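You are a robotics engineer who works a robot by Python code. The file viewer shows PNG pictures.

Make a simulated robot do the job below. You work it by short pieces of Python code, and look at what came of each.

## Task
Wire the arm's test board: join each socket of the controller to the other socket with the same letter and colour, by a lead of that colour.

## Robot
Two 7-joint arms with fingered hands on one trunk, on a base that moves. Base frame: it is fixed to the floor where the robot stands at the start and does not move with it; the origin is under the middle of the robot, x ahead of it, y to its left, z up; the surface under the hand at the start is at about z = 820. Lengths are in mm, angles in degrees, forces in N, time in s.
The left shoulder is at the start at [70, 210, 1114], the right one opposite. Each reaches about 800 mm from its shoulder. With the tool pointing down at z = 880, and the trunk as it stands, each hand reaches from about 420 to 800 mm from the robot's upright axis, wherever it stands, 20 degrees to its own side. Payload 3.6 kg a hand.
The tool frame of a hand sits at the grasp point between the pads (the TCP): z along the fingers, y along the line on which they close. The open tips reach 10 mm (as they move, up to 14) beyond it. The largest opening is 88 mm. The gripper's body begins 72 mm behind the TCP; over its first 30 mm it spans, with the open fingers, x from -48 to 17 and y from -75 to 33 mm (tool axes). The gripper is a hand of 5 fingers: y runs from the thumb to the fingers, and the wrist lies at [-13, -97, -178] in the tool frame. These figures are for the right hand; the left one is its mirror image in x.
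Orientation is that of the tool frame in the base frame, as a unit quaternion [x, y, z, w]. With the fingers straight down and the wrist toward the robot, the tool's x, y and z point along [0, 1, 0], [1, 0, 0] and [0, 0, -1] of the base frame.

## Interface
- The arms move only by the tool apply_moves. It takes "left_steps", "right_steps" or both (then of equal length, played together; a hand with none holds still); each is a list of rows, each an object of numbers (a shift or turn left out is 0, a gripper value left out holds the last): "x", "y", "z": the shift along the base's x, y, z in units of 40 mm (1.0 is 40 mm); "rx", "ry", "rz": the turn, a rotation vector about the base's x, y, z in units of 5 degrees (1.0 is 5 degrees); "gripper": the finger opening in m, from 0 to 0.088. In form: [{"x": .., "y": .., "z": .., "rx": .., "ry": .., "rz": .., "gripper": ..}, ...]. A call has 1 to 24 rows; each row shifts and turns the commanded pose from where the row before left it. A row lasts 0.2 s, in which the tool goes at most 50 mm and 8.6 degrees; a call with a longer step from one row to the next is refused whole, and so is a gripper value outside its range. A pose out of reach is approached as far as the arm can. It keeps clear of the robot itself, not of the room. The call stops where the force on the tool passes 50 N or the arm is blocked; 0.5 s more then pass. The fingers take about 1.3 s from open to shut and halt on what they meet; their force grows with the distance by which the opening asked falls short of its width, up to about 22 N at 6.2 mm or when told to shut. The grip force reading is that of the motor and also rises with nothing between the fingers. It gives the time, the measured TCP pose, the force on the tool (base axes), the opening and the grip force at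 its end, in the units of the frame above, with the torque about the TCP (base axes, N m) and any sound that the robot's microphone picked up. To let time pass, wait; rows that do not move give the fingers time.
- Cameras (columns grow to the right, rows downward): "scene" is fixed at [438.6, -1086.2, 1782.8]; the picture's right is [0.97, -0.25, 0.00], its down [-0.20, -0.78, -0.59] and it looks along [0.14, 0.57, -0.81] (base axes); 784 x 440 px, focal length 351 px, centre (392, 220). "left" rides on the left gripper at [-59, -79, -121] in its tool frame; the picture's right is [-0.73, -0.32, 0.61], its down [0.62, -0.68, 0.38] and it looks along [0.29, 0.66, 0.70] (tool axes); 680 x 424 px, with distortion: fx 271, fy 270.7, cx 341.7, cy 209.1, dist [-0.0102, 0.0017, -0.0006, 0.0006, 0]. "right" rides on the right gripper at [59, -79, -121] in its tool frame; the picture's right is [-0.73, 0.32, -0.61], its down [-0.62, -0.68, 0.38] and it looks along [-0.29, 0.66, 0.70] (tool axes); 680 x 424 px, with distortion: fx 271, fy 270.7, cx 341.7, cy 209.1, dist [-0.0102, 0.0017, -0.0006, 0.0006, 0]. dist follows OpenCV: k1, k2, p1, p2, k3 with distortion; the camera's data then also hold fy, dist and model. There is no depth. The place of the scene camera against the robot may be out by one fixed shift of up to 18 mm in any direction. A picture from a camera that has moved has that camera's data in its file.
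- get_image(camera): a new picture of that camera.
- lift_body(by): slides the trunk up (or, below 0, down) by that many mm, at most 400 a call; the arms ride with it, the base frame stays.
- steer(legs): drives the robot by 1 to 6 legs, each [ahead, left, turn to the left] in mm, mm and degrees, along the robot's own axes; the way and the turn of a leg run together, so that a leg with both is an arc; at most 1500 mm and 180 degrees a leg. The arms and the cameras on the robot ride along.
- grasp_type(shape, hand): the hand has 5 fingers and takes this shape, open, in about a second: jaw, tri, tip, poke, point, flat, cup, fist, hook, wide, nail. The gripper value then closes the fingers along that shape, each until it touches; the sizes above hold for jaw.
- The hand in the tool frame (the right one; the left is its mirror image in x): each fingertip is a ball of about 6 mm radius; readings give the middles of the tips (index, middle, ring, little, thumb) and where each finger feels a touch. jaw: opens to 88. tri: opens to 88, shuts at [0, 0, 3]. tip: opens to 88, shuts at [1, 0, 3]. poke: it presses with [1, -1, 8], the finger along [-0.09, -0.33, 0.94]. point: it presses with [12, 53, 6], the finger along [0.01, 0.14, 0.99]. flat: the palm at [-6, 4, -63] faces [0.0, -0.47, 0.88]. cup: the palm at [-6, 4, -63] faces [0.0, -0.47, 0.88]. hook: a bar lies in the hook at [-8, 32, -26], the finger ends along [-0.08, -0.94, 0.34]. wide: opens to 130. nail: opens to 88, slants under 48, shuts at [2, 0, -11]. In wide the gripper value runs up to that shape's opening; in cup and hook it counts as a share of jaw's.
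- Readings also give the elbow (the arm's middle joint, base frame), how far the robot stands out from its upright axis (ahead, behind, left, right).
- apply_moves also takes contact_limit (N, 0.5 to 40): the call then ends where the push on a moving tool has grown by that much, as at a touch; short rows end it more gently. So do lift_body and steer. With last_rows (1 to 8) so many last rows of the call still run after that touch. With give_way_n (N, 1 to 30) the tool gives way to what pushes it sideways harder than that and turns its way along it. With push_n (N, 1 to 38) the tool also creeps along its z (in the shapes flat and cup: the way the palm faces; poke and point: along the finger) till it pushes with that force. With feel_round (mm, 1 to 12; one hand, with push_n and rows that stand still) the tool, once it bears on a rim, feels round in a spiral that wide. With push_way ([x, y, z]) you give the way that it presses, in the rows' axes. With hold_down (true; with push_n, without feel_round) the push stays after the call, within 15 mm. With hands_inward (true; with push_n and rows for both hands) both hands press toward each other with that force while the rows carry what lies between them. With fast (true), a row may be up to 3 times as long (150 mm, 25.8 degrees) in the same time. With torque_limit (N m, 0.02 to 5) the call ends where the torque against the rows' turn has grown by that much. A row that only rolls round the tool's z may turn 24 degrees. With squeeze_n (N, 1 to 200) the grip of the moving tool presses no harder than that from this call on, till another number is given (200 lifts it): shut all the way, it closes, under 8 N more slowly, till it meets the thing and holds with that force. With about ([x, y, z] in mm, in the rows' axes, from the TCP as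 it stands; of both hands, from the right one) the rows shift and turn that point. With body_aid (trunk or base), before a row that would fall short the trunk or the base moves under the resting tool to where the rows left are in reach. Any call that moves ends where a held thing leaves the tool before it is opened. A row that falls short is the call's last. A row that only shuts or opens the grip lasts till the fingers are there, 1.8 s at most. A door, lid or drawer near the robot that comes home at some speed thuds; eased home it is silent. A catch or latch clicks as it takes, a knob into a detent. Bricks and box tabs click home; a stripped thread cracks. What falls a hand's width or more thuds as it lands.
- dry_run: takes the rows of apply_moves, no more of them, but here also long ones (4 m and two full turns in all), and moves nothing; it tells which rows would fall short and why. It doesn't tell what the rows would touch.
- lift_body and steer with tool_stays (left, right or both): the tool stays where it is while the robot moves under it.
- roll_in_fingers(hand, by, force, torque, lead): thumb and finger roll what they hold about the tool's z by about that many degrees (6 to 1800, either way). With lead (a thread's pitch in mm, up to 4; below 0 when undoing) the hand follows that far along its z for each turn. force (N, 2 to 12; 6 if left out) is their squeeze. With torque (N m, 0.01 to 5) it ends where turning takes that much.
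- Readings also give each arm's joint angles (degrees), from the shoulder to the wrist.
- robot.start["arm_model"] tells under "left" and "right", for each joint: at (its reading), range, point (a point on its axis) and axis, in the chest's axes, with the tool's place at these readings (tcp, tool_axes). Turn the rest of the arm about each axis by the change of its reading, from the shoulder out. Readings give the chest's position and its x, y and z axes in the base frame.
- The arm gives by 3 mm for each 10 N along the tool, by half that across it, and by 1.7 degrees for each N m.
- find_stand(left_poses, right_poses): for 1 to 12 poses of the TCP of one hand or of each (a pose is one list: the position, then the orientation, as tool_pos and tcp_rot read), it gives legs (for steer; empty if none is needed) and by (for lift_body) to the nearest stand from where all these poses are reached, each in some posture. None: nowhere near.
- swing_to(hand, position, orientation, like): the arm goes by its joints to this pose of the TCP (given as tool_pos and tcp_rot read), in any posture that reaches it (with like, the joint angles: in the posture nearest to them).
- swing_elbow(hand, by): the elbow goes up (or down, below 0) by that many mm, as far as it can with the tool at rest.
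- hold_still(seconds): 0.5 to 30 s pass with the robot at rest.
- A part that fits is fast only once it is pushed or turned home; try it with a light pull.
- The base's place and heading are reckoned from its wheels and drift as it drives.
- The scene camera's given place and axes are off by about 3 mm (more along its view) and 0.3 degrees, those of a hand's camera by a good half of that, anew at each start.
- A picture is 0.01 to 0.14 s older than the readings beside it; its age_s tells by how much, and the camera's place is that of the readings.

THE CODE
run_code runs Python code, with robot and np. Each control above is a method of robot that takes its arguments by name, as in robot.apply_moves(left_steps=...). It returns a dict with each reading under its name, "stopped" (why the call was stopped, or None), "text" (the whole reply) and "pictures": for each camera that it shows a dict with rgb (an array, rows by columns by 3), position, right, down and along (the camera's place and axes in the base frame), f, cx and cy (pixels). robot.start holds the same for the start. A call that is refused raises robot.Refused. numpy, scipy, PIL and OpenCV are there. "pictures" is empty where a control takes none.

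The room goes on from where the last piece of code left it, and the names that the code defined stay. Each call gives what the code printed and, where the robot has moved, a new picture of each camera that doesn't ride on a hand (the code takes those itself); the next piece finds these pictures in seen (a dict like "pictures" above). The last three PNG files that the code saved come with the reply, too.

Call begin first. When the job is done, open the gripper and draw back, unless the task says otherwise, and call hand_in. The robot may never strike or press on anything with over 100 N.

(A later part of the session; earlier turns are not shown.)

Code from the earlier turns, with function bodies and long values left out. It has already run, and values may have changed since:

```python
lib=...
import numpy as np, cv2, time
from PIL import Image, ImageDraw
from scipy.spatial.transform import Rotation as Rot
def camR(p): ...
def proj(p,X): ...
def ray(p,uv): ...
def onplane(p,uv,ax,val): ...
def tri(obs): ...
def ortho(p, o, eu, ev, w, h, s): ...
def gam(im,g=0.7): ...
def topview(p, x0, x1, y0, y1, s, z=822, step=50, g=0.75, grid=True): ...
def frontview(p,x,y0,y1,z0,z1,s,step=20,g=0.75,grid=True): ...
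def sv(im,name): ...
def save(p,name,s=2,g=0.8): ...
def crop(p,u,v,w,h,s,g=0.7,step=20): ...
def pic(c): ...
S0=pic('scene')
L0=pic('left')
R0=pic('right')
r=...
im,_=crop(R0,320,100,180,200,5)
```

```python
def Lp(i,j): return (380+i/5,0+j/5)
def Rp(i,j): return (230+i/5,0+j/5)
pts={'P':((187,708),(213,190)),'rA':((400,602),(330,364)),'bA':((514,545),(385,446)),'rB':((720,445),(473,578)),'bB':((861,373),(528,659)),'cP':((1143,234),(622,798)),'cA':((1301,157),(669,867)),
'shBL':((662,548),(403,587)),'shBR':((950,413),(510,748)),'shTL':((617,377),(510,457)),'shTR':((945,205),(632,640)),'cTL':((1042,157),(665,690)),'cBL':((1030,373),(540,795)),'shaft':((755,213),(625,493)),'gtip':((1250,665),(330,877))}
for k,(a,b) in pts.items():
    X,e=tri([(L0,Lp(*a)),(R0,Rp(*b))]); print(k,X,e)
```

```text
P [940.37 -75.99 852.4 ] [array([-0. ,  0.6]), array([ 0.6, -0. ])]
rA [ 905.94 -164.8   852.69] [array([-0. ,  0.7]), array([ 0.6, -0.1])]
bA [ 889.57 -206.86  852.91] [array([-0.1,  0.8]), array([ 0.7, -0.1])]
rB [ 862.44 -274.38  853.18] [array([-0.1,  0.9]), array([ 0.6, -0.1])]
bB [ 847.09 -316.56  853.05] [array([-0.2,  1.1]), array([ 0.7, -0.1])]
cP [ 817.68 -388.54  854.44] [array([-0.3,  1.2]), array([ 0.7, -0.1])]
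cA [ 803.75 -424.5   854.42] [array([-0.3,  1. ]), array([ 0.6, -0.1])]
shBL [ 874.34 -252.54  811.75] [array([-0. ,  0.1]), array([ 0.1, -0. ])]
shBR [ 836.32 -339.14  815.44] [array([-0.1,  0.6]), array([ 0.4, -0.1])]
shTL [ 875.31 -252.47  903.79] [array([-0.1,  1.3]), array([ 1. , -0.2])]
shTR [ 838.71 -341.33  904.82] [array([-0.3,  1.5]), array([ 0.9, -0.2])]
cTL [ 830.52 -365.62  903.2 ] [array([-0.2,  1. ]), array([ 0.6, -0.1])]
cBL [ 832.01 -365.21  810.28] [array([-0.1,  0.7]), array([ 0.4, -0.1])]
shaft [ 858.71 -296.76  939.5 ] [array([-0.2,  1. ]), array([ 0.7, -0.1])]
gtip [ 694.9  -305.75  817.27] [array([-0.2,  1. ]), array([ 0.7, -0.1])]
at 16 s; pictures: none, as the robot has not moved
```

```python
lib2 = r'''
TA=np.radians(-21.4)
TB=Rot.from_euler('z',TA).as_matrix()   # table -> base
def b2t(x): return TB.T@np.asarray(x,float)
def t2b(x): return TB@np.asarray(x,float)
ST={}
def upd(r):
    for k,v in r.items():
        if k not in('pictures',): ST[k]=v
    return r
def toT(p):
    q=dict(p)
    for k in('position','right','down','along'): q[k]=b2t(p[k])
    return q
def pose(h):
    return b2t(ST[h+'_tool_pos']), TB.T@Rot.from_quat(ST[h+'_tcp_rot']).as_matrix()
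def pic(c):
    q=toT(robot.get_image(camera=c)['pictures'][c])
    if c in('left','right'):
        q['tp'],q['tR']=pose(c); q['tips']=np.array(ST[c+'_fingertips'])
    q['cam']=c
    return q
def Rz(a): return Rot.from_euler('z',a,degrees=True).as_matrix()
def Ry(a): return Rot.from_euler('y',a,degrees=True).as_matrix()
def Rx(a): return Rot.from_euler('x',a,degrees=True).as_matrix()
def ori(h,yaw,tilt,roll=0):
    # plug direction yaw (0 = +u, + = left); the index side of the hand points along it; tilt leans the fingers toward it
    B=np.array([[1,0,0],[0,-1,0],[0,0,-1.]]) if h=='right' else np.array([[-1,0,0],[0,1,0],[0,0,-1.]])
    return Rz(yaw)@Rx(roll)@Ry(-tilt)@B
def qb(R): return list(Rot.from_matrix(TB@R).as_quat())
def row(dp,rv,g=None):
    dp=t2b(dp)/40; rv=np.degrees(t2b(rv))/5
    d=dict(x=float(dp[0]),y=float(dp[1]),z=float(dp[2]),rx=float(rv[0]),ry=float(rv[1]),rz=float(rv[2]))
    if g is not None: d['gripper']=float(g)/1000
    return d
def mkrows(dp,rv,step=25,astep=6,g=None,nmin=1):
    dp=np.asarray(dp,float); rv=np.asarray(rv,float)
    n=max(nmin,int(np.ceil(np.linalg.norm(dp)/step)),int(np.ceil(np.degrees(np.linalg.norm(rv))/astep)))
    return [row(dp/n,rv/n,g) for i in range(n)]
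def act(h,rows,**kw):
    r=None
    for i in range(0,len(rows),24):
        r=upd(robot.apply_moves(**{h+'_steps':rows[i:i+24]},**kw))
        if r['stopped']:
            print('STOPPED',r['stopped']); break
    for l in r['text'].split('\n'):
        if any(w in l.lower() for w in('sound','heard','short','click','thud')): print('  !',l)
    return r
def delta(h,p,R):
    p0,R0=pose(h)
    dp=np.zeros(3) if p is None else np.asarray(p,float)-p0
    rv=np.zeros(3) if R is None else Rot.from_matrix(R@R0.T).as_rotvec()
    return dp,rv
def go(h,p=None,R=None,step=25,astep=6,g=None,**kw):
    dp,rv=delta(h,p,R)
    r=act(h,mkrows(dp,rv,step,astep,g),**kw)
    dp,rv=delta(h,p,R)
    if np.linalg.norm(dp)>3 or np.degrees(np.linalg.norm(rv))>1.5: print('  off',h,dp,np.degrees(rv))
    return r
def rel(h,dp,rv=(0,0,0),step=25,astep=6,g=None,**kw):
    return act(h,mkrows(dp,np.radians(rv),step,astep,g),**kw)
def dry(h,*poses):
    p0,R0=pose(h); rows=[]
    for p,R in poses:
        rows.append(row(np.asarray(p,float)-p0,Rot.from_matrix(R@R0.T).as_rotvec())); p0,R0=np.asarray(p,float),R
    return robot.dry_run(**{h+'_steps':rows})
def swing(h,p,R,like=None):
    kw={} if like is None else {'like':[float(a) for a in like]}
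    r=upd(robot.swing_to(hand=h,position=[float(a) for a in t2b(p)],orientation=[float(a) for a in qb(R)],**kw))
    if r['stopped']: print('STOPPED',r['stopped'])
    return r
def grip(h,w,**kw): return act(h,[{'gripper':w/1000}],**kw)
def shape(h,s): return upd(robot.grasp_type(shape=s,hand=h))
def base():
    x,y,hd=ST['robot x, y, heading']; p=b2t([x,y,0]); return p[0],p[1],hd-np.degrees(TA)
def drive(u,v,hd=None,**kw):
    u0,v0,h0=base(); d=Rz(-h0)@np.array([u-u0,v-v0,0]); legs=[]
    if np.linalg.norm(d)>3: legs.append([float(d[0]),float(d[1]),0])
    if hd is not None and abs(hd-h0)>0.5: legs.append([0,0,float(hd-h0)])
    if not legs: return
    r=upd(robot.steer(legs=legs,**kw))
    if r['stopped']: print('STOPPED',r['stopped'])
    return r
def stat(h):
    p,R=pose(h); f=R[:,0]*(1 if h=='right' else -1)
    print(h,'p',p,'yaw %.1f tilt %.1f'%(np.degrees(np.arctan2(f[1],f[0])),np.degrees(np.arcsin(f[2]))),'F',b2t(ST[h+'_ft_force']),'w',ST[h+'_gripper_width'],'ff',ST[h+'_finger_force'],'q',ST[h+'_joint angles'],'elb',b2t(ST[h+'_elbow']))
'''
open('lib2.py','w').write(lib2); exec(lib2)
upd(r)
S0=toT(S0);L0=toT(L0);R0=toT(R0)
shape('right','tip'); shape('left','tip')
r=drive(40,-30,0)
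print(r['text']); print(base()); stat('left'); stat('right')
S1=pic('scene');L1=pic('left');R1=pic('right')
save(L1,'a.png');save(R1,'b.png')
sv(topview(S0,380,1020,-850,450,1.2,z=817),'c.png')
```

```text
time: 20.5
left_tool_pos: [564.6, -226.4, 1202.8]
left_tcp_rot: [0.826, 0.564, 0.0, 0.0]
left_ft_force: [0.2, -0.6, 0.0]
left_ft_torque: [0.02, 0.01, 0.01]
left_gripper_width: 86.5
left_finger_force: 0.1
left_shape: tip
left_fingertips: [[-0.5, 48.2, 1.9], [8.1, -3.1, -38.8], [20.8, -5.8, -46.5], [31.6, -6.6, -51.6], [0.0, -50.5, 1.7]]
left_joint angles: [131.4, 15.8, -101.8, 74.8, 96.9, -80.9, 58.0]
left_elbow: [406.0, 96.8, 1311.3]
right_tool_pos: [280.0, -477.3, 1111.4]
right_tcp_rot: [0.826, 0.564, 0.0, -0.001]
right_ft_force: [0.4, -0.3, -0.2]
right_ft_torque: [0.0, 0.01, -0.01]
right_gripper_width: 84.5
right_finger_force: 0.1
right_shape: tip
right_fingertips: [[0.1, 46.6, 2.7], [-6.7, -2.6, -38.6], [-21.1, -6.6, -46.0], [-30.8, -6.8, -51.9], [0.1, -50.4, 0.9]]
right_joint angles: [15.8, 109.7, 13.2, 129.5, 98.9, -71.5, 43.9]
right_elbow: [-91.7, -529.1, 1227.0]
trunk travel left (down, up): [-650.0, 290.0]
robot x, y, heading: [29.2, -39.8, -21.2]
stands out: [623.0, 267.0, 336.0, 575.0]
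chest position: [27.9, -43.1, 1114.7]
chest axes: [[0.9314, -0.3641, -0.0021], [0.3641, 0.9314, 0.0015], [0.0014, -0.0021, 1.0]]
(np.float64(41.70892583982309), np.float64(-26.401619368670136), np.float64(0.1999999999999993))
left p [ 608.28   -4.78 1202.8 ] yaw -89.9 tilt -0.0 F [ 0.41 -0.49  0.  ] w 86.5 ff 0.1 q [131.4, 15.8, -101.8, 74.8, 96.9, -80.9, 58.0] elb [ 342.69  238.27 1311.3 ]
right p [ 434.85 -342.23 1111.4 ] yaw 90.1 tilt 0.1 F [ 0.48 -0.13 -0.2 ] w 84.5 ff 0.1 q [15.8, 109.7, 13.2, 129.5, 98.9, -71.5, 43.9] elb [ 107.68 -526.08 1227.  ]
at 20 s; pictures: scene, a.png, b.png, c.png
```

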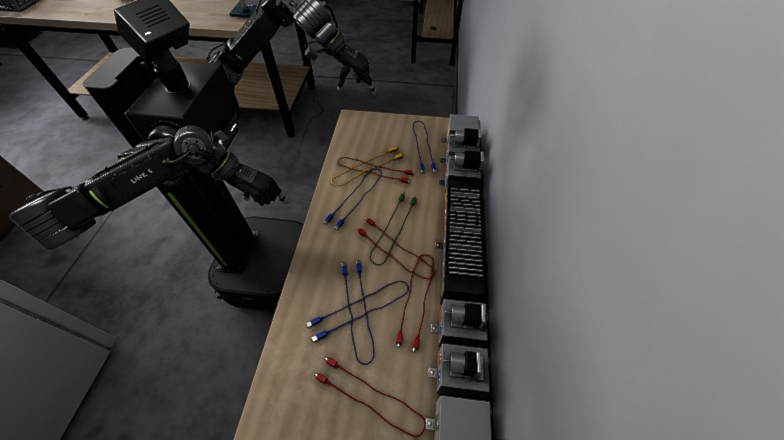

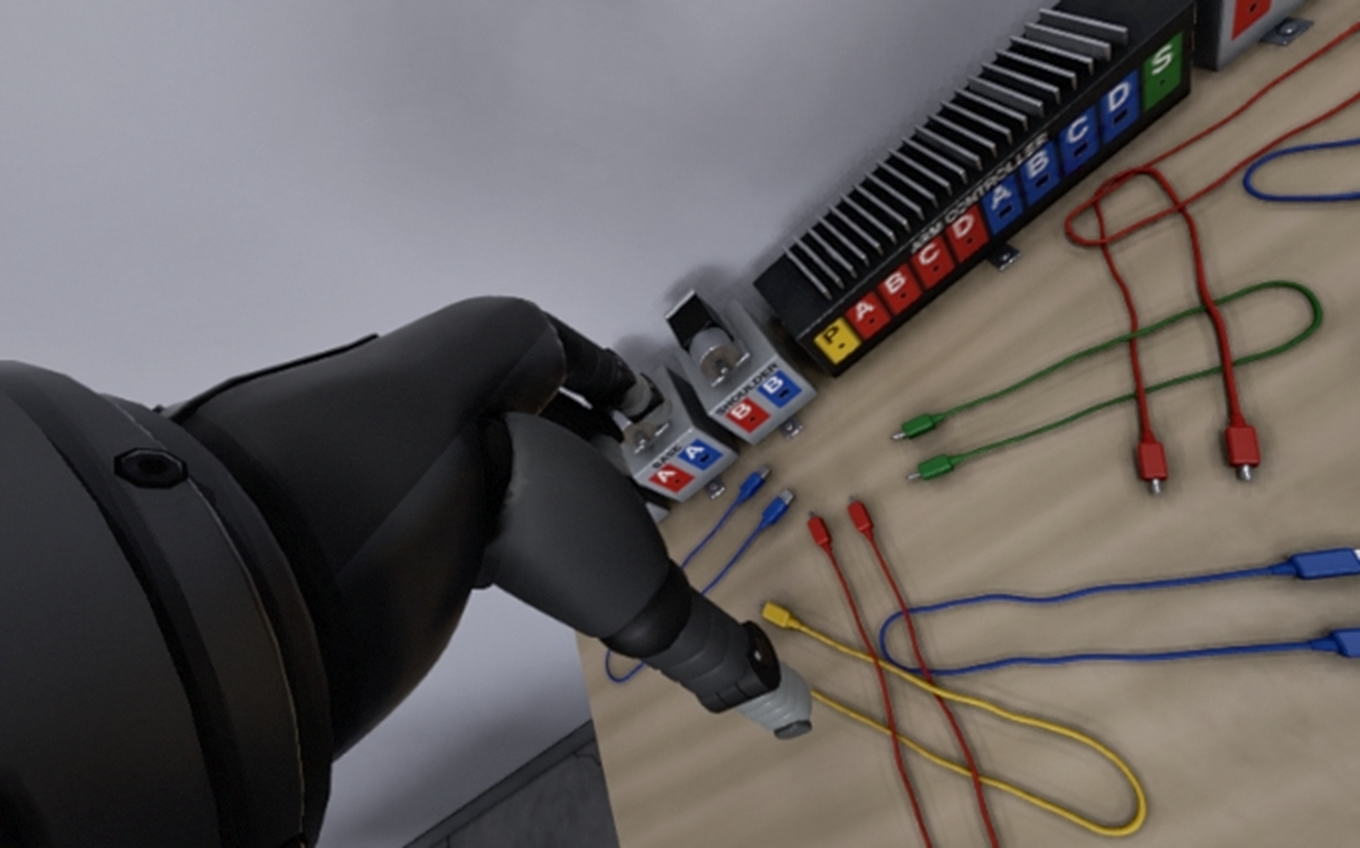

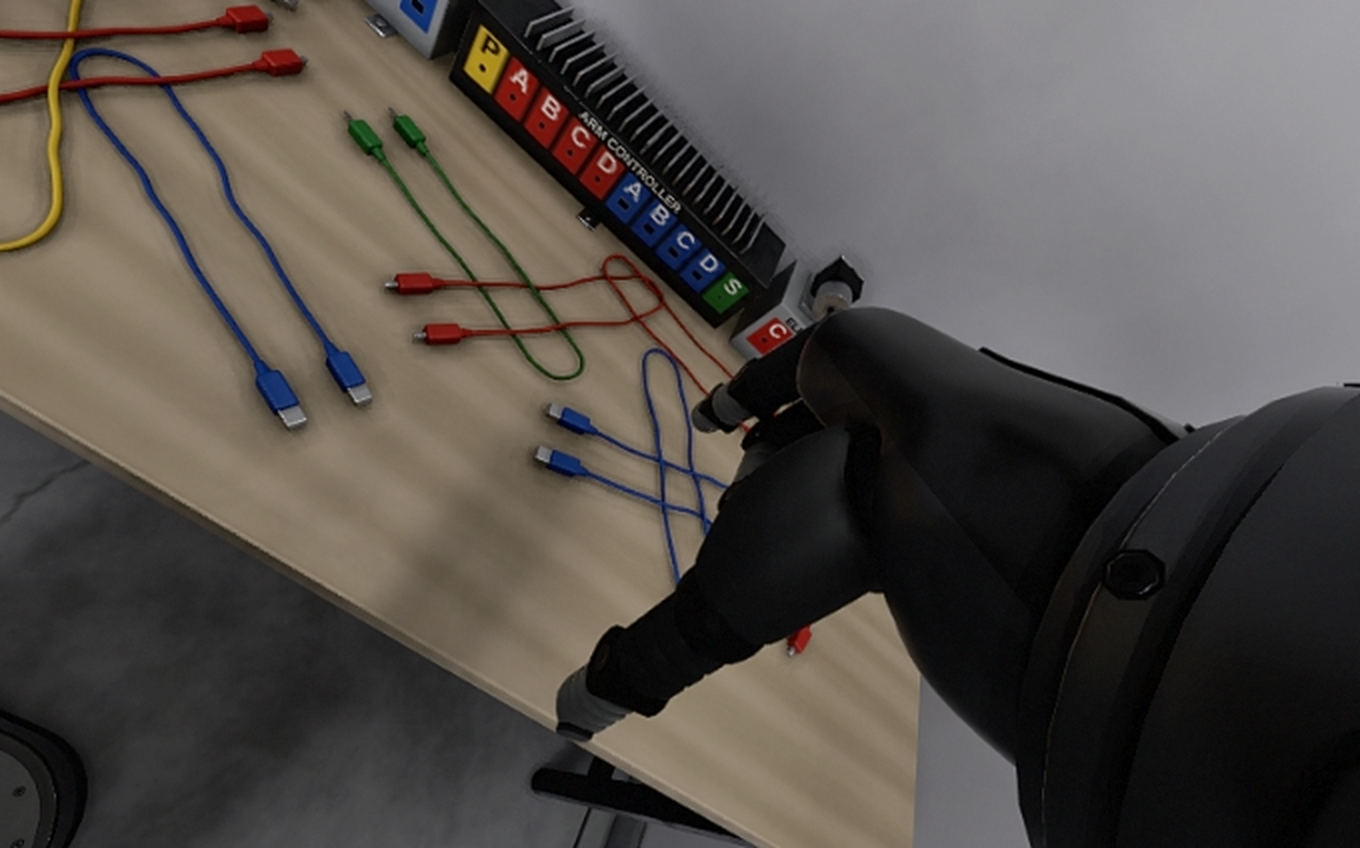

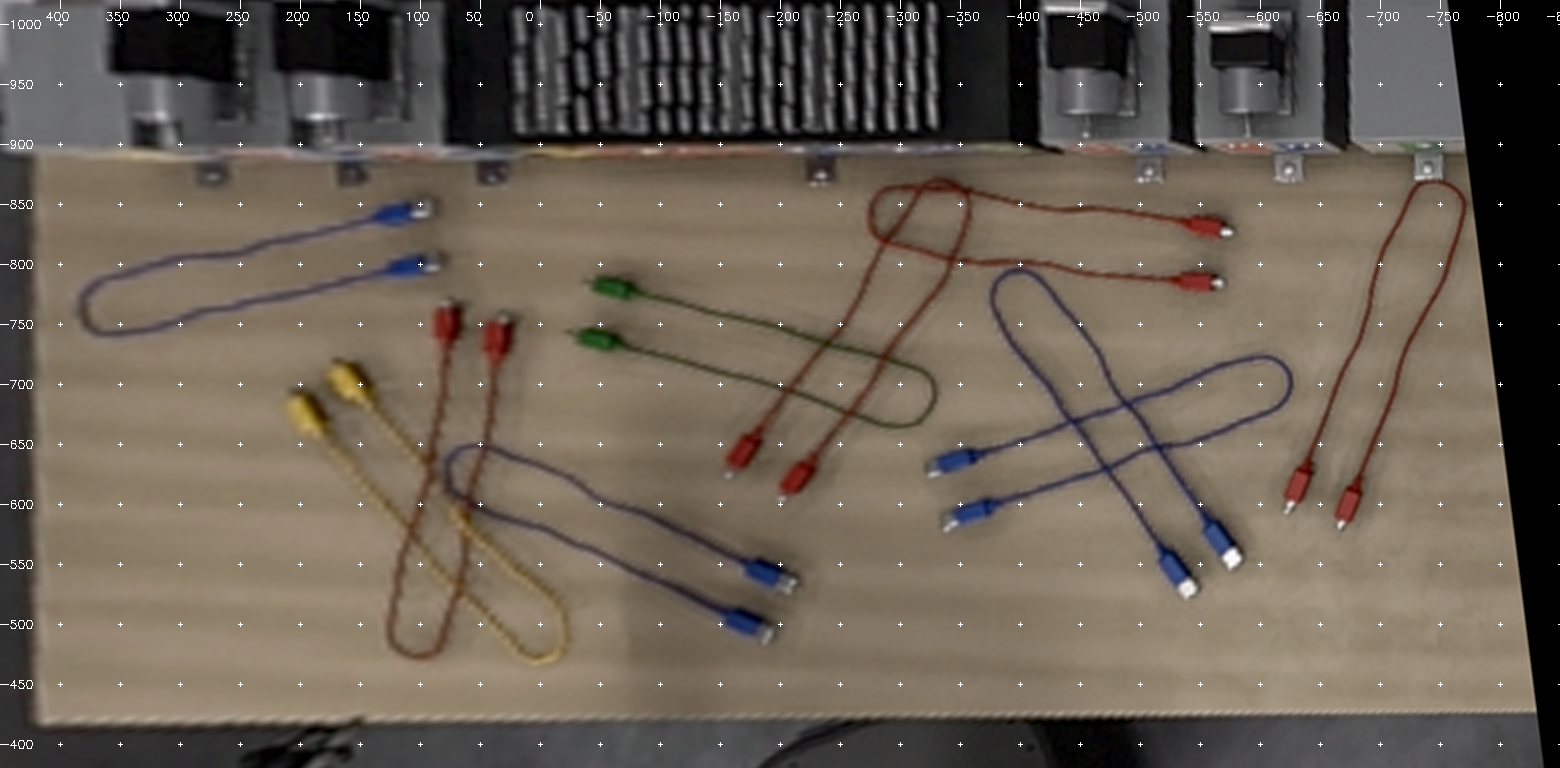

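```python
lib3=r'''
AM=robot.start['arm_model']
def _rod(a,t):
    K=np.array([[0,-a[2],a[1]],[a[2],0,-a[0]],[-a[1],a[0],0]])
    return np.eye(3)+np.sin(t)*K+(1-np.cos(t))*K@K
MD={}
for h in('left','right'):
    m=AM[h]; ax=np.array(m['axis']); ax/=np.linalg.norm(ax,axis=1,keepdims=True)
    u_,s_,vt_=np.linalg.svd(np.array(m['tool_axes']).T)
    MD[h]=dict(at=np.array(m['at']),rng=np.array(m['range']),pt=np.array(m['point']),ax=ax,tcp=np.array(m['tcp']),R=u_@vt_)
def fk(h,q):
    m=MD[h]; R=np.eye(3); t=np.zeros(3); P=[];A=[]
    for i in range(7):
        P.append(R@m['pt'][i]+t); A.append(R@m['ax'][i])
        Ri=_rod(m['ax'][i],np.radians(q[i]-m['at'][i]))
        t=t+R@(m['pt'][i]-Ri@m['pt'][i]); R=R@Ri
    return R@m['tcp']+t,R@m['R'],np.array(P),np.array(A)
def _rv(R):
    w=np.array([R[2,1]-R[1,2],R[0,2]-R[2,0],R[1,0]-R[0,1]])/2; s=np.linalg.norm(w); c=(np.trace(R)-1)/2
    return w if s<1e-9 else w/s*np.arctan2(s,c)
def ik(h,p,R,q0,it=60,ns=True):
    m=MD[h]; lo,hi=m['rng'].T; mid=(lo+hi)/2; half=(hi-lo)/2; q=np.array(q0,float)
    for k in range(it):
        pp,RR,P,A=fk(h,q)
        e=np.r_[(p-pp)/300,_rv(R@RR.T)]
        J=np.r_[np.cross(A,pp-P).T/300,A.T]
        Ji=J.T@np.linalg.inv(J@J.T+1e-3*np.eye(6))
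        dq=Ji@e
        if ns and k<it-8:
            d=np.minimum(q-lo,hi-q); g=-np.sign(q-mid)*np.exp(-d/12)*0.3
            dq+=(np.eye(7)-np.linalg.pinv(J)@J)@g
        n=np.abs(dq).max()
        if n>0.4: dq*=0.4/n
        q=np.clip(q+np.degrees(dq),lo,hi)
        if not ns and np.abs(e).max()<1e-4: break
    pp,RR,P,A=fk(h,q)
    err=np.linalg.norm(p-pp)+300*np.linalg.norm(_rv(R@RR.T))
    return q,err,np.minimum(q-lo,hi-q).min(),P
def chest():
    return b2t(ST['chest position']), TB.T@np.array(ST['chest axes']).T
def tochest(p,R,c=None):
    cp,cR=chest() if c is None else (np.array(c[:3],float),Rz(c[3]))
    return cR.T@(np.asarray(p,float)-cp),cR.T@R
'''
open('lib3.py','w').write(lib3); exec(lib3)
for h in('left','right'):
    pp,RR,P,A=fk(h,ST[h+'_joint angles']); a,b=tochest(*pose(h)); print(h,pp,a,np.degrees(_rv(RR@b.T)))
rng=np.random.default_rng(0)
t0=time.time()
h='right'
seeds=[np.array(s,float) for s in [[40,60,0,90,90,-40,0],[60,40,-40,80,100,-30,90],[60,40,-40,80,100,-30,-90],[40,30,0,80,0,30,0],[40,30,0,80,0,30,120],[40,30,0,80,0,30,-120]]]
for tilt in [25]:
  for pos in [(650,-250,-290),(650,-450,-290),(450,-250,-290)]:
    print('tilt',tilt,pos)
    for yaw in range(-90,271,30):
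        res=[ik(h,np.array(pos,float),ori(h,yaw,tilt),s,40) for s in seeds]
        res=[x for x in res if x[1]<2]
        if res:
            b=max(res,key=lambda x:x[2]); print('  ',yaw,np.round(b[0]),'m %.0f'%b[2],'elb',np.round(b[3][3]))
        else: print('  ',yaw,None)
print(time.time()-t0)
```

```text
left [562.54  26.25  92.28] [566.44  24.82  89.24] [ 0.02 -0.06 -0.01]
right [ 390.4  -310.85   -1.18] [ 392.91 -312.63   -2.04] [-0.03 -0.1   0.05]
tilt 25 (650, -250, -290)
   -90 None
   -60 None
   -30 None
   0 [  98.   21. -133.   72. -112.   73.  -19.] m 8 elb [ 362. -297.   22.]
   30 [  89.   39. -114.   86. -137.   64.  -44.] m 17 elb [ 322. -382.  -15.]
   60 [ 67.  49. -80.  85.  43. -49.  90.] m 32 elb [ 274. -422.  -81.]
   90 [ 58.  46. -61.  71.  77. -44.  25.] m 37 elb [ 271. -412. -109.]
   120 [ 75.  36. -86.  40. -52.  57. 145.] m 24 elb [ 324. -365.  -68.]
   150 None
   180 None
   210 None
   240 None
   270 None
tilt 25 (650, -450, -290)
   -90 None
   -60 None
   -30 [ 84.  -6. 113.  39.  29.  55. -61.] m 17 elb [ 372. -202.  -44.]
   0 [  86.   46. -112.   66. -130.   66.  -43.] m 15 elb [ 299. -411.  -24.]
   30 [ 65.  57. -76.  72.  41. -52.  99.] m 29 elb [ 243. -451.  -74.]
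   60 [ 55.  56. -57.  61.  71. -40.  39.] m 41 elb [ 234. -450.  -95.]
   90 [ 70.  37. -44.  11.  96. -62. -35.] m 9 elb [ 316. -377.  -69.]
   120 None
   150 None
   180 None
   210 None
   240 None
   270 None
tilt 25 (450, -250, -290)
   -90 None
   -60 None
   -30 [ 113.   19. -147.  110.   90.  -81. -151.] m 0 elb [ 350. -292.   93.]
   0 None
   30 None
   60 [  3.  59. -20. 132.  24. -69.  88.] m 12 elb [ 103. -468. -163.]
   90 [  15.   75.  -35.  122. -124.   40. -125.] m 22 elb [ 116. -501.  -85.]
   120 [ 42.  74. -59. 107. 102. -43.  -5.] m 37 elb [ 152. -497.  -70.]
   150 [ 64.  65. -80.  91. -57.  62. 138.] m 19 elb [ 210. -475.  -62.]
   180 [  92.   50. -120.   76.  -35.   74.  105.] m 7 elb [ 286. -426.   -5.]
   210 None
   240 None
   270 None
5.045352935791016
at 20 s; pictures: none, as the robot has not moved
```

```python
seeds=[np.array(s,float) for s in [[60,40,-60,80,40,-50,100],[70,40,-90,80,-130,60,-40],[40,60,0,90,90,-40,0],[50,10,60,60,30,50,-60],[40,30,0,80,-50,50,120]]]
def best(h,pos,R,sd=None):
    res=[ik(h,np.array(pos,float),R,s,36) for s in (sd or seeds)]
    res=[x for x in res if x[1]<2]
    return max(res,key=lambda x:x[2]) if res else None
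t0=time.time()
for tilt in [15,30]:
  for dz in [-260,-400,-500]:
    print('tilt',tilt,'dz',dz,' cols y=-100..-600')
    for x in [450,550,650]:
        s=''
        for y in [-100,-200,-300,-400,-500,-600]:
            b=best('right',(x,y,dz),ori('right',0,tilt),seeds[:2])
            s+='   --' if b is None else '%5.0f'%b[2]
        print('  x',x,s)
print(time.time()-t0)
```

```text
tilt 15 dz -260  cols y=-100..-600
  x 450     7    2   --   --   --   10
  x 550     4    4    3    4    8   16
  x 650    --    4    6   10   15   --
tilt 15 dz -400  cols y=-100..-600
  x 450     4    3    2    5   14   24
  x 550     4    6    8   12   19   31
  x 650    --    8   12   18   --   --
tilt 15 dz -500  cols y=-100..-600
  x 450     3    4    7   13   17   33
  x 550     5    9   13   21   31   --
  x 650    --   --   --   --   --   --
tilt 30 dz -260  cols y=-100..-600
  x 450     5   --   --   --    7   25
  x 550     4    4    2    4   11   24
  x 650     4    6    8   13   20   32
tilt 30 dz -400  cols y=-100..-600
  x 450     1    4   --    4   14   26
  x 550     3    4    6   13   17   33
  x 650     6   10   15   23   29   --
tilt 30 dz -500  cols y=-100..-600
  x 450     5   11    8   10   24   30
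  x 550     5    8   13   15   30   21
  x 650    --   --   21   --   --   --
4.436351537704468
at 20 s; pictures: none, as the robot has not moved
```

```python
sv(topview(S1,-700,700,-1300,1300,0.55,z=20,step=100,g=0.55),'a.png')
print(onplane(R1,[(535/2,778/2),(600/2,770/2),(740/2,835/2)],2,30))
print(onplane(R0,[(125/2,440/2),(95/2,438/2)],2,10))
print(onplane(R1,[(915/2,840/2),(920/2,690/2)],2,815))
print(onplane(R1,[(0,715/2),(60/2,750/2),(88/2,790/2),(75/2,845/2)],2,200))
print(onplane(S1,[(210,252),(222,228),(250,217),(295,220),(212,275),(230,298),(285,305)],2,200))
im,_=crop(S1,200,170,300,320,3.5,g=0.5); sv(im,'b.png')
```

```text
[[  474.78  -821.64    30.  ]
 [  541.08  -952.58    30.  ]
 [  564.9  -1372.83    30.  ]]
[[487.19 345.99  10.  ]
 [457.59 365.54  10.  ]]
[[ 502.51 -894.6   815.  ]
 [ 657.51 -892.53  815.  ]]
[[ 270.16 -101.02  200.  ]
 [ 263.25 -173.38  200.  ]
 [ 241.75 -226.5   200.  ]
 [ 197.37 -256.42  200.  ]]
[[-257.52  -32.61  200.  ]
 [-257.5   121.26  200.  ]
 [-132.25  212.71  200.  ]
 [ 124.19  224.03  200.  ]
 [-190.5  -158.73  200.  ]
 [ -52.79 -264.91  200.  ]
 [ 219.8  -266.18  200.  ]]
at 20 s; pictures: a.png, b.png
```

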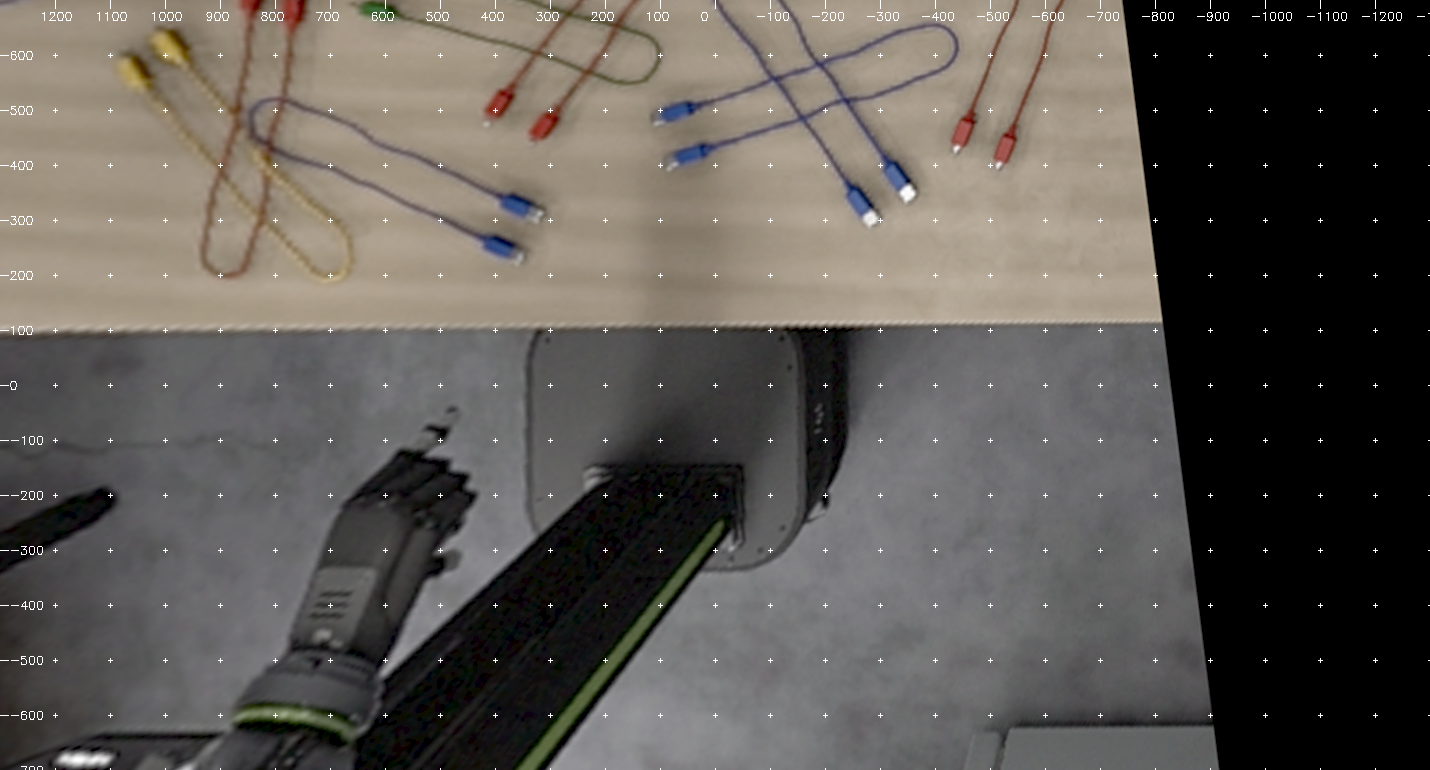

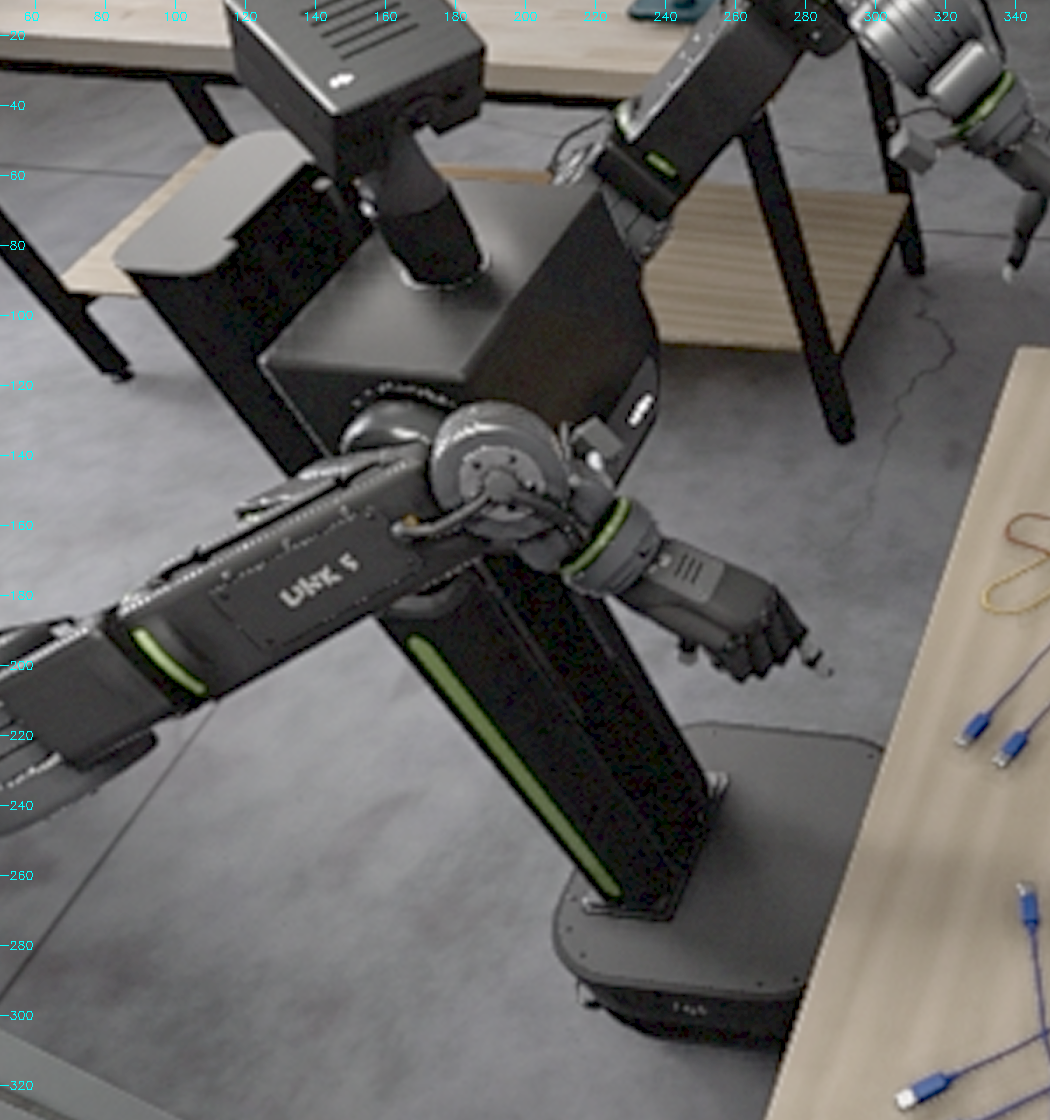

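```python
upd(robot.lift_body(by=100)); drive(200,-230,0); print(base(),chest()[0])
r=dry('left',((700,50,1050),ori('left',-78,30)),((798,108,900),ori('left',-78,30)),((798,108,822),ori('left',-78,30)),((780,108,900),ori('left',-78,30)),((820,132,870),ori('left',0,30)),((890,132,853),ori('left',0,30)))
print(r['text'])
print(r.keys())
```

```text
(np.float64(196.16314293691167), np.float64(-226.75828838900856), np.float64(0.1999999999999993)) [ 198.15 -229.09 1213.1 ]
every row is in reach
left fingertips at the last pose, as now bent (base frame): [[895.0, -157.0, 851.0], [851.0, -194.0, 883.0], [836.0, -192.0, 882.0], [825.0, -188.0, 883.0], [859.0, -248.0, 852.0]]
dict_keys(['stopped', 'text', 'every row is in reach', 'left fingertips at the last pose, as now bent (base frame)', 'pictures'])
at 25 s; pictures: scene
```

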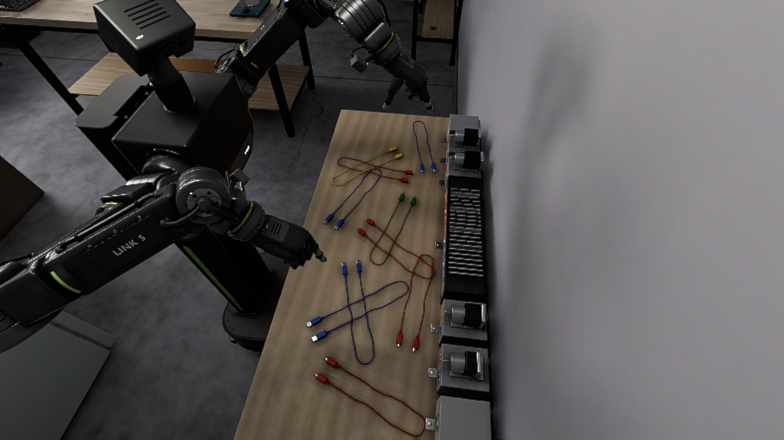

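```python
go('left',(720,80,1050),ori('left',-78,30),g=30); stat('left')
go('left',(770,100,890),ori('left',-78,30)); stat('left')
A1=pic('left'); R2=pic('right'); save(A1,'a.png'); save(R2,'b.png')
sv(topview(A1,700,920,-100,180,5,z=820,step=20),'c.png')
```

```text
left p [ 719.41   80.55 1049.5 ] yaw -77.9 tilt 30.0 F [ 0.78 -0.34  0.2 ] w 28.8 ff 0.0 q [111.2, 80.8, -116.9, 112.3, 80.1, -37.8, 58.4] elb [ 338.12  280.08 1232.2 ]
left p [768.4   99.43 890.2 ] yaw -77.9 tilt 30.1 F [ 0.72 -1.01  0.1 ] w 28.8 ff 0.1 q [89.1, 65.3, -121.3, 89.3, 81.7, -11.8, 53.5] elb [ 417.81  252.13 1195.9 ]
at 31 s; pictures: scene, a.png, b.png, c.png
```

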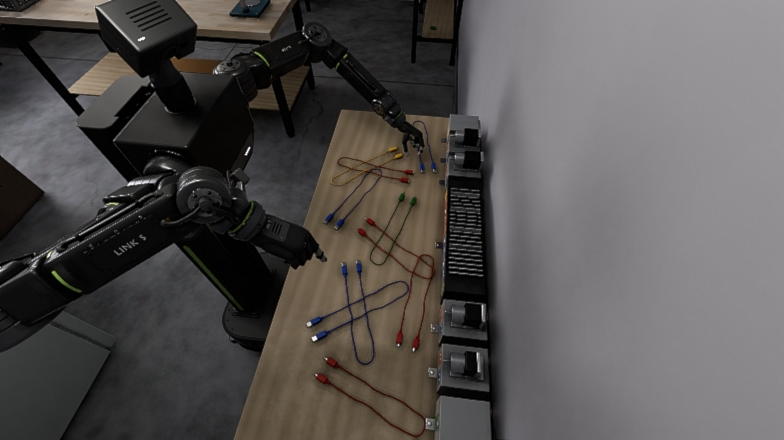

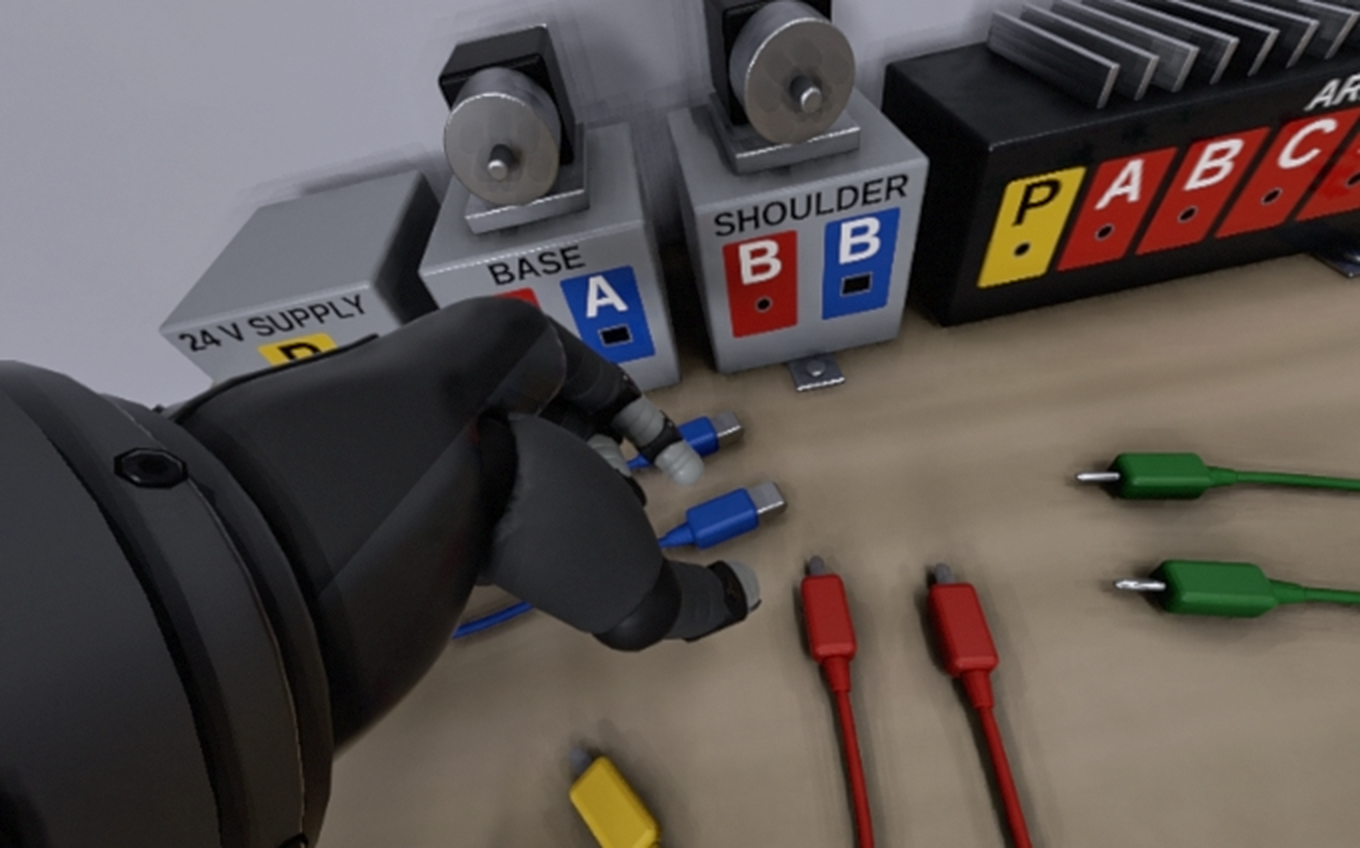

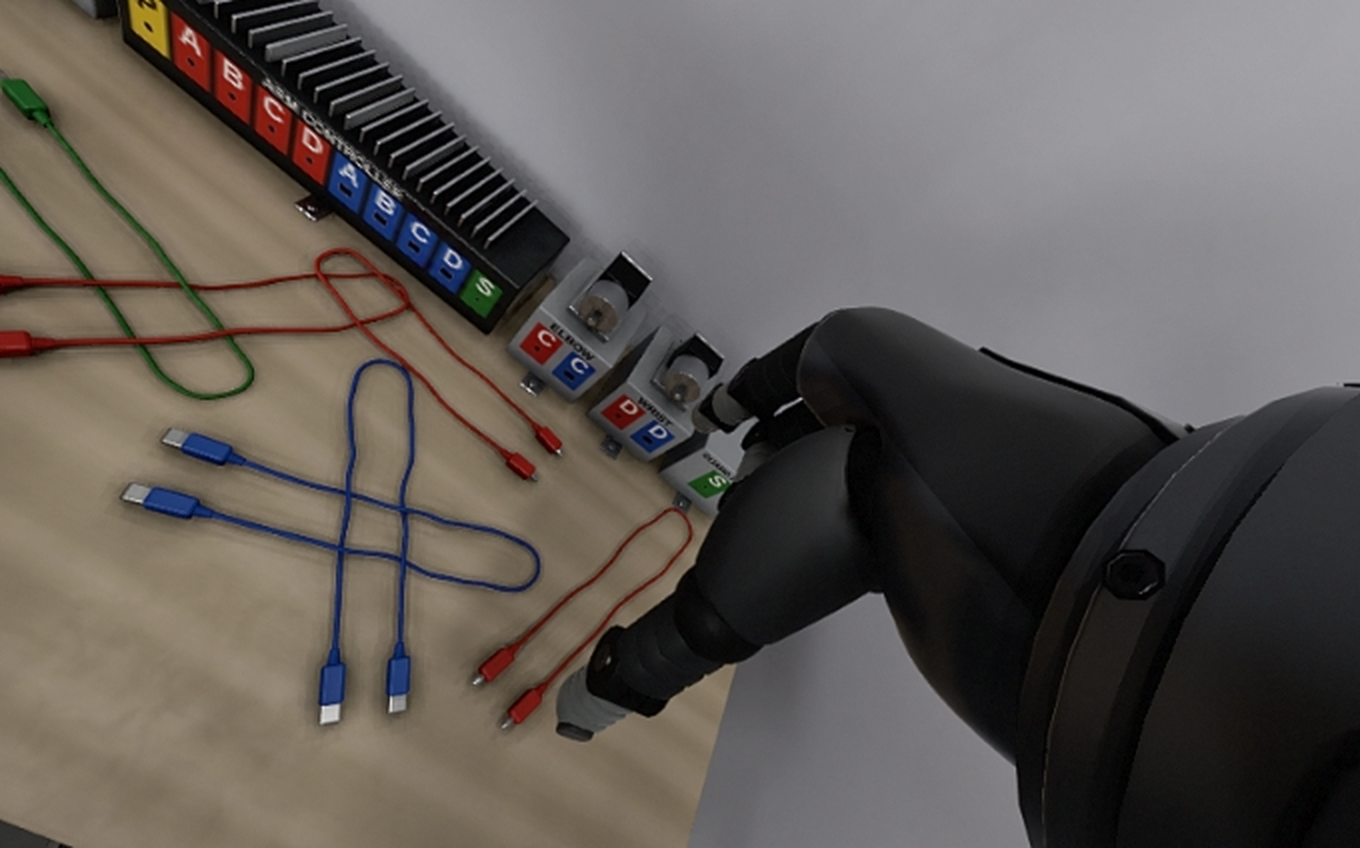

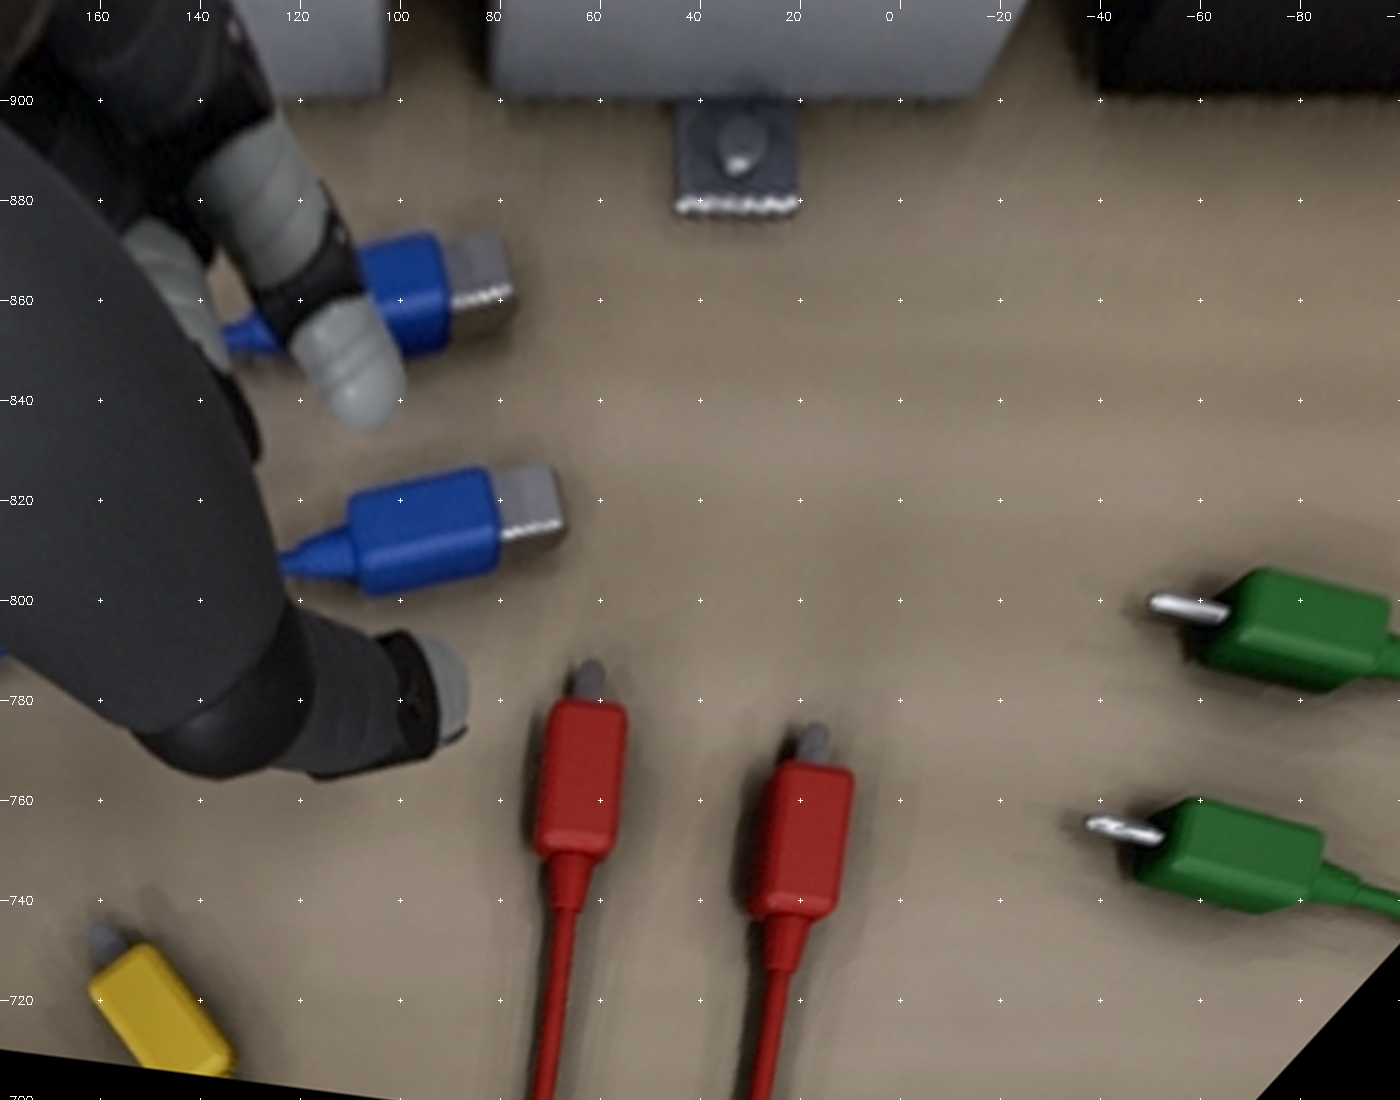

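```python
go('left',(700,-20,850),ori('left',-78,30),g=24)
A2=pic('left')
r=rel('left',(0,0,-40),step=2,contact_limit=2.5); stat('left'); print(r['text'])
p,R=pose('left'); print(p+np.array(ST['left_fingertips'])@R.T)
r=upd(robot.hold_still(seconds=0.5)); print(r['left_mean force'])
rel('left',(0,0,50))
go('left',(790,10,870),ori('left',-50,30)); stat('left')
A3=pic('left'); save(A2,'a.png'); save(A3,'b.png')
```

```text
STOPPED stopped in row 12 (left hand): the force on the tool changed by as much as was asked; the commanded pose now lies on the row's line, as far along as the tool got
left p [700.41 -19.8  830.6 ] yaw -78.0 tilt 29.9 F [-0.13  0.06  0.5 ] w 23.5 ff 0.0 q [56.9, 62.6, -93.5, 107.4, 17.9, -30.0, 106.9] elb [ 402.75  239.57 1116.2 ]
time: 36.2
left_tool_pos: [644.9, -274.0, 830.6]
left_tcp_rot: [0.737, 0.625, -0.197, 0.167]
left_ft_force: [-0.1, 0.1, 0.5]
left_ft_torque: [0.02, 0.0, 0.01]
left_gripper_width: 23.5
left_finger_force: 0.0
left_shape: tip
left_fingertips: [[0.1, 18.2, 2.8], [6.6, -2.8, -38.8], [20.8, -5.8, -46.5], [31.2, -7.0, -51.4], [-0.8, -18.7, 3.1]]
left_joint angles: [56.9, 62.6, -93.5, 107.4, 17.9, -30.0, 106.9]
left_elbow: [462.4, 76.1, 1116.2]
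right_tool_pos: [355.7, -719.6, 1210.3]
right_tcp_rot: [0.825, 0.565, -0.001, 0.0]
right_ft_force: [0.5, 0.8, 0.5]
right_ft_torque: [0.02, -0.02, 0.01]
right_gripper_width: 84.5
right_finger_force: 0.1
right_shape: tip
right_fingertips: [[0.1, 46.6, 2.7], [-6.7, -2.6, -38.6], [-21.1, -6.6, -46.0], [-30.8, -6.8, -51.9], [0.1, -50.4, 0.9]]
right_joint angles: [15.5, 110.2, 13.8, 129.0, 99.6, -71.6, 43.6]
right_elbow: [-16.4, -772.6, 1326.4]
left joints allow a turn about the tool's z of: [140.0, -170.0]
trunk travel left (down, up): [-746.0, 194.0]
robot x, y, heading: [99.9, -282.7, -21.2]
stands out: [544.0, 267.0, 536.0, 573.0]
chest position: [100.4, -286.3, 1210.7]
chest axes: [[0.9324, -0.3613, -0.0019], [0.3613, 0.9324, 0.0002], [0.0017, -0.0009, 1.0]]
stopped in row 12 (left hand): the force on the tool changed by as much as was asked; the commanded pose now lies on the row's line, as far along as the tool got
[[718.49 -17.3  828.12]
 [692.47   4.15 860.93]
 [686.17  19.32 860.52]
 [682.62  30.28 859.58]
 [682.59 -25.88 828.31]]
[-0.13, 0.24, 0.6]
left p [789.55  12.02 869.7 ] yaw -50.2 tilt 29.8 F [ 1.17 -0.51  0.  ] w 23.5 ff 0.0 q [61.3, 53.9, -87.2, 99.2, 21.7, -52.6, 121.1] elb [ 443.05  211.01 1114.5 ]
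at 39 s; pictures: scene, a.png, b.png
```

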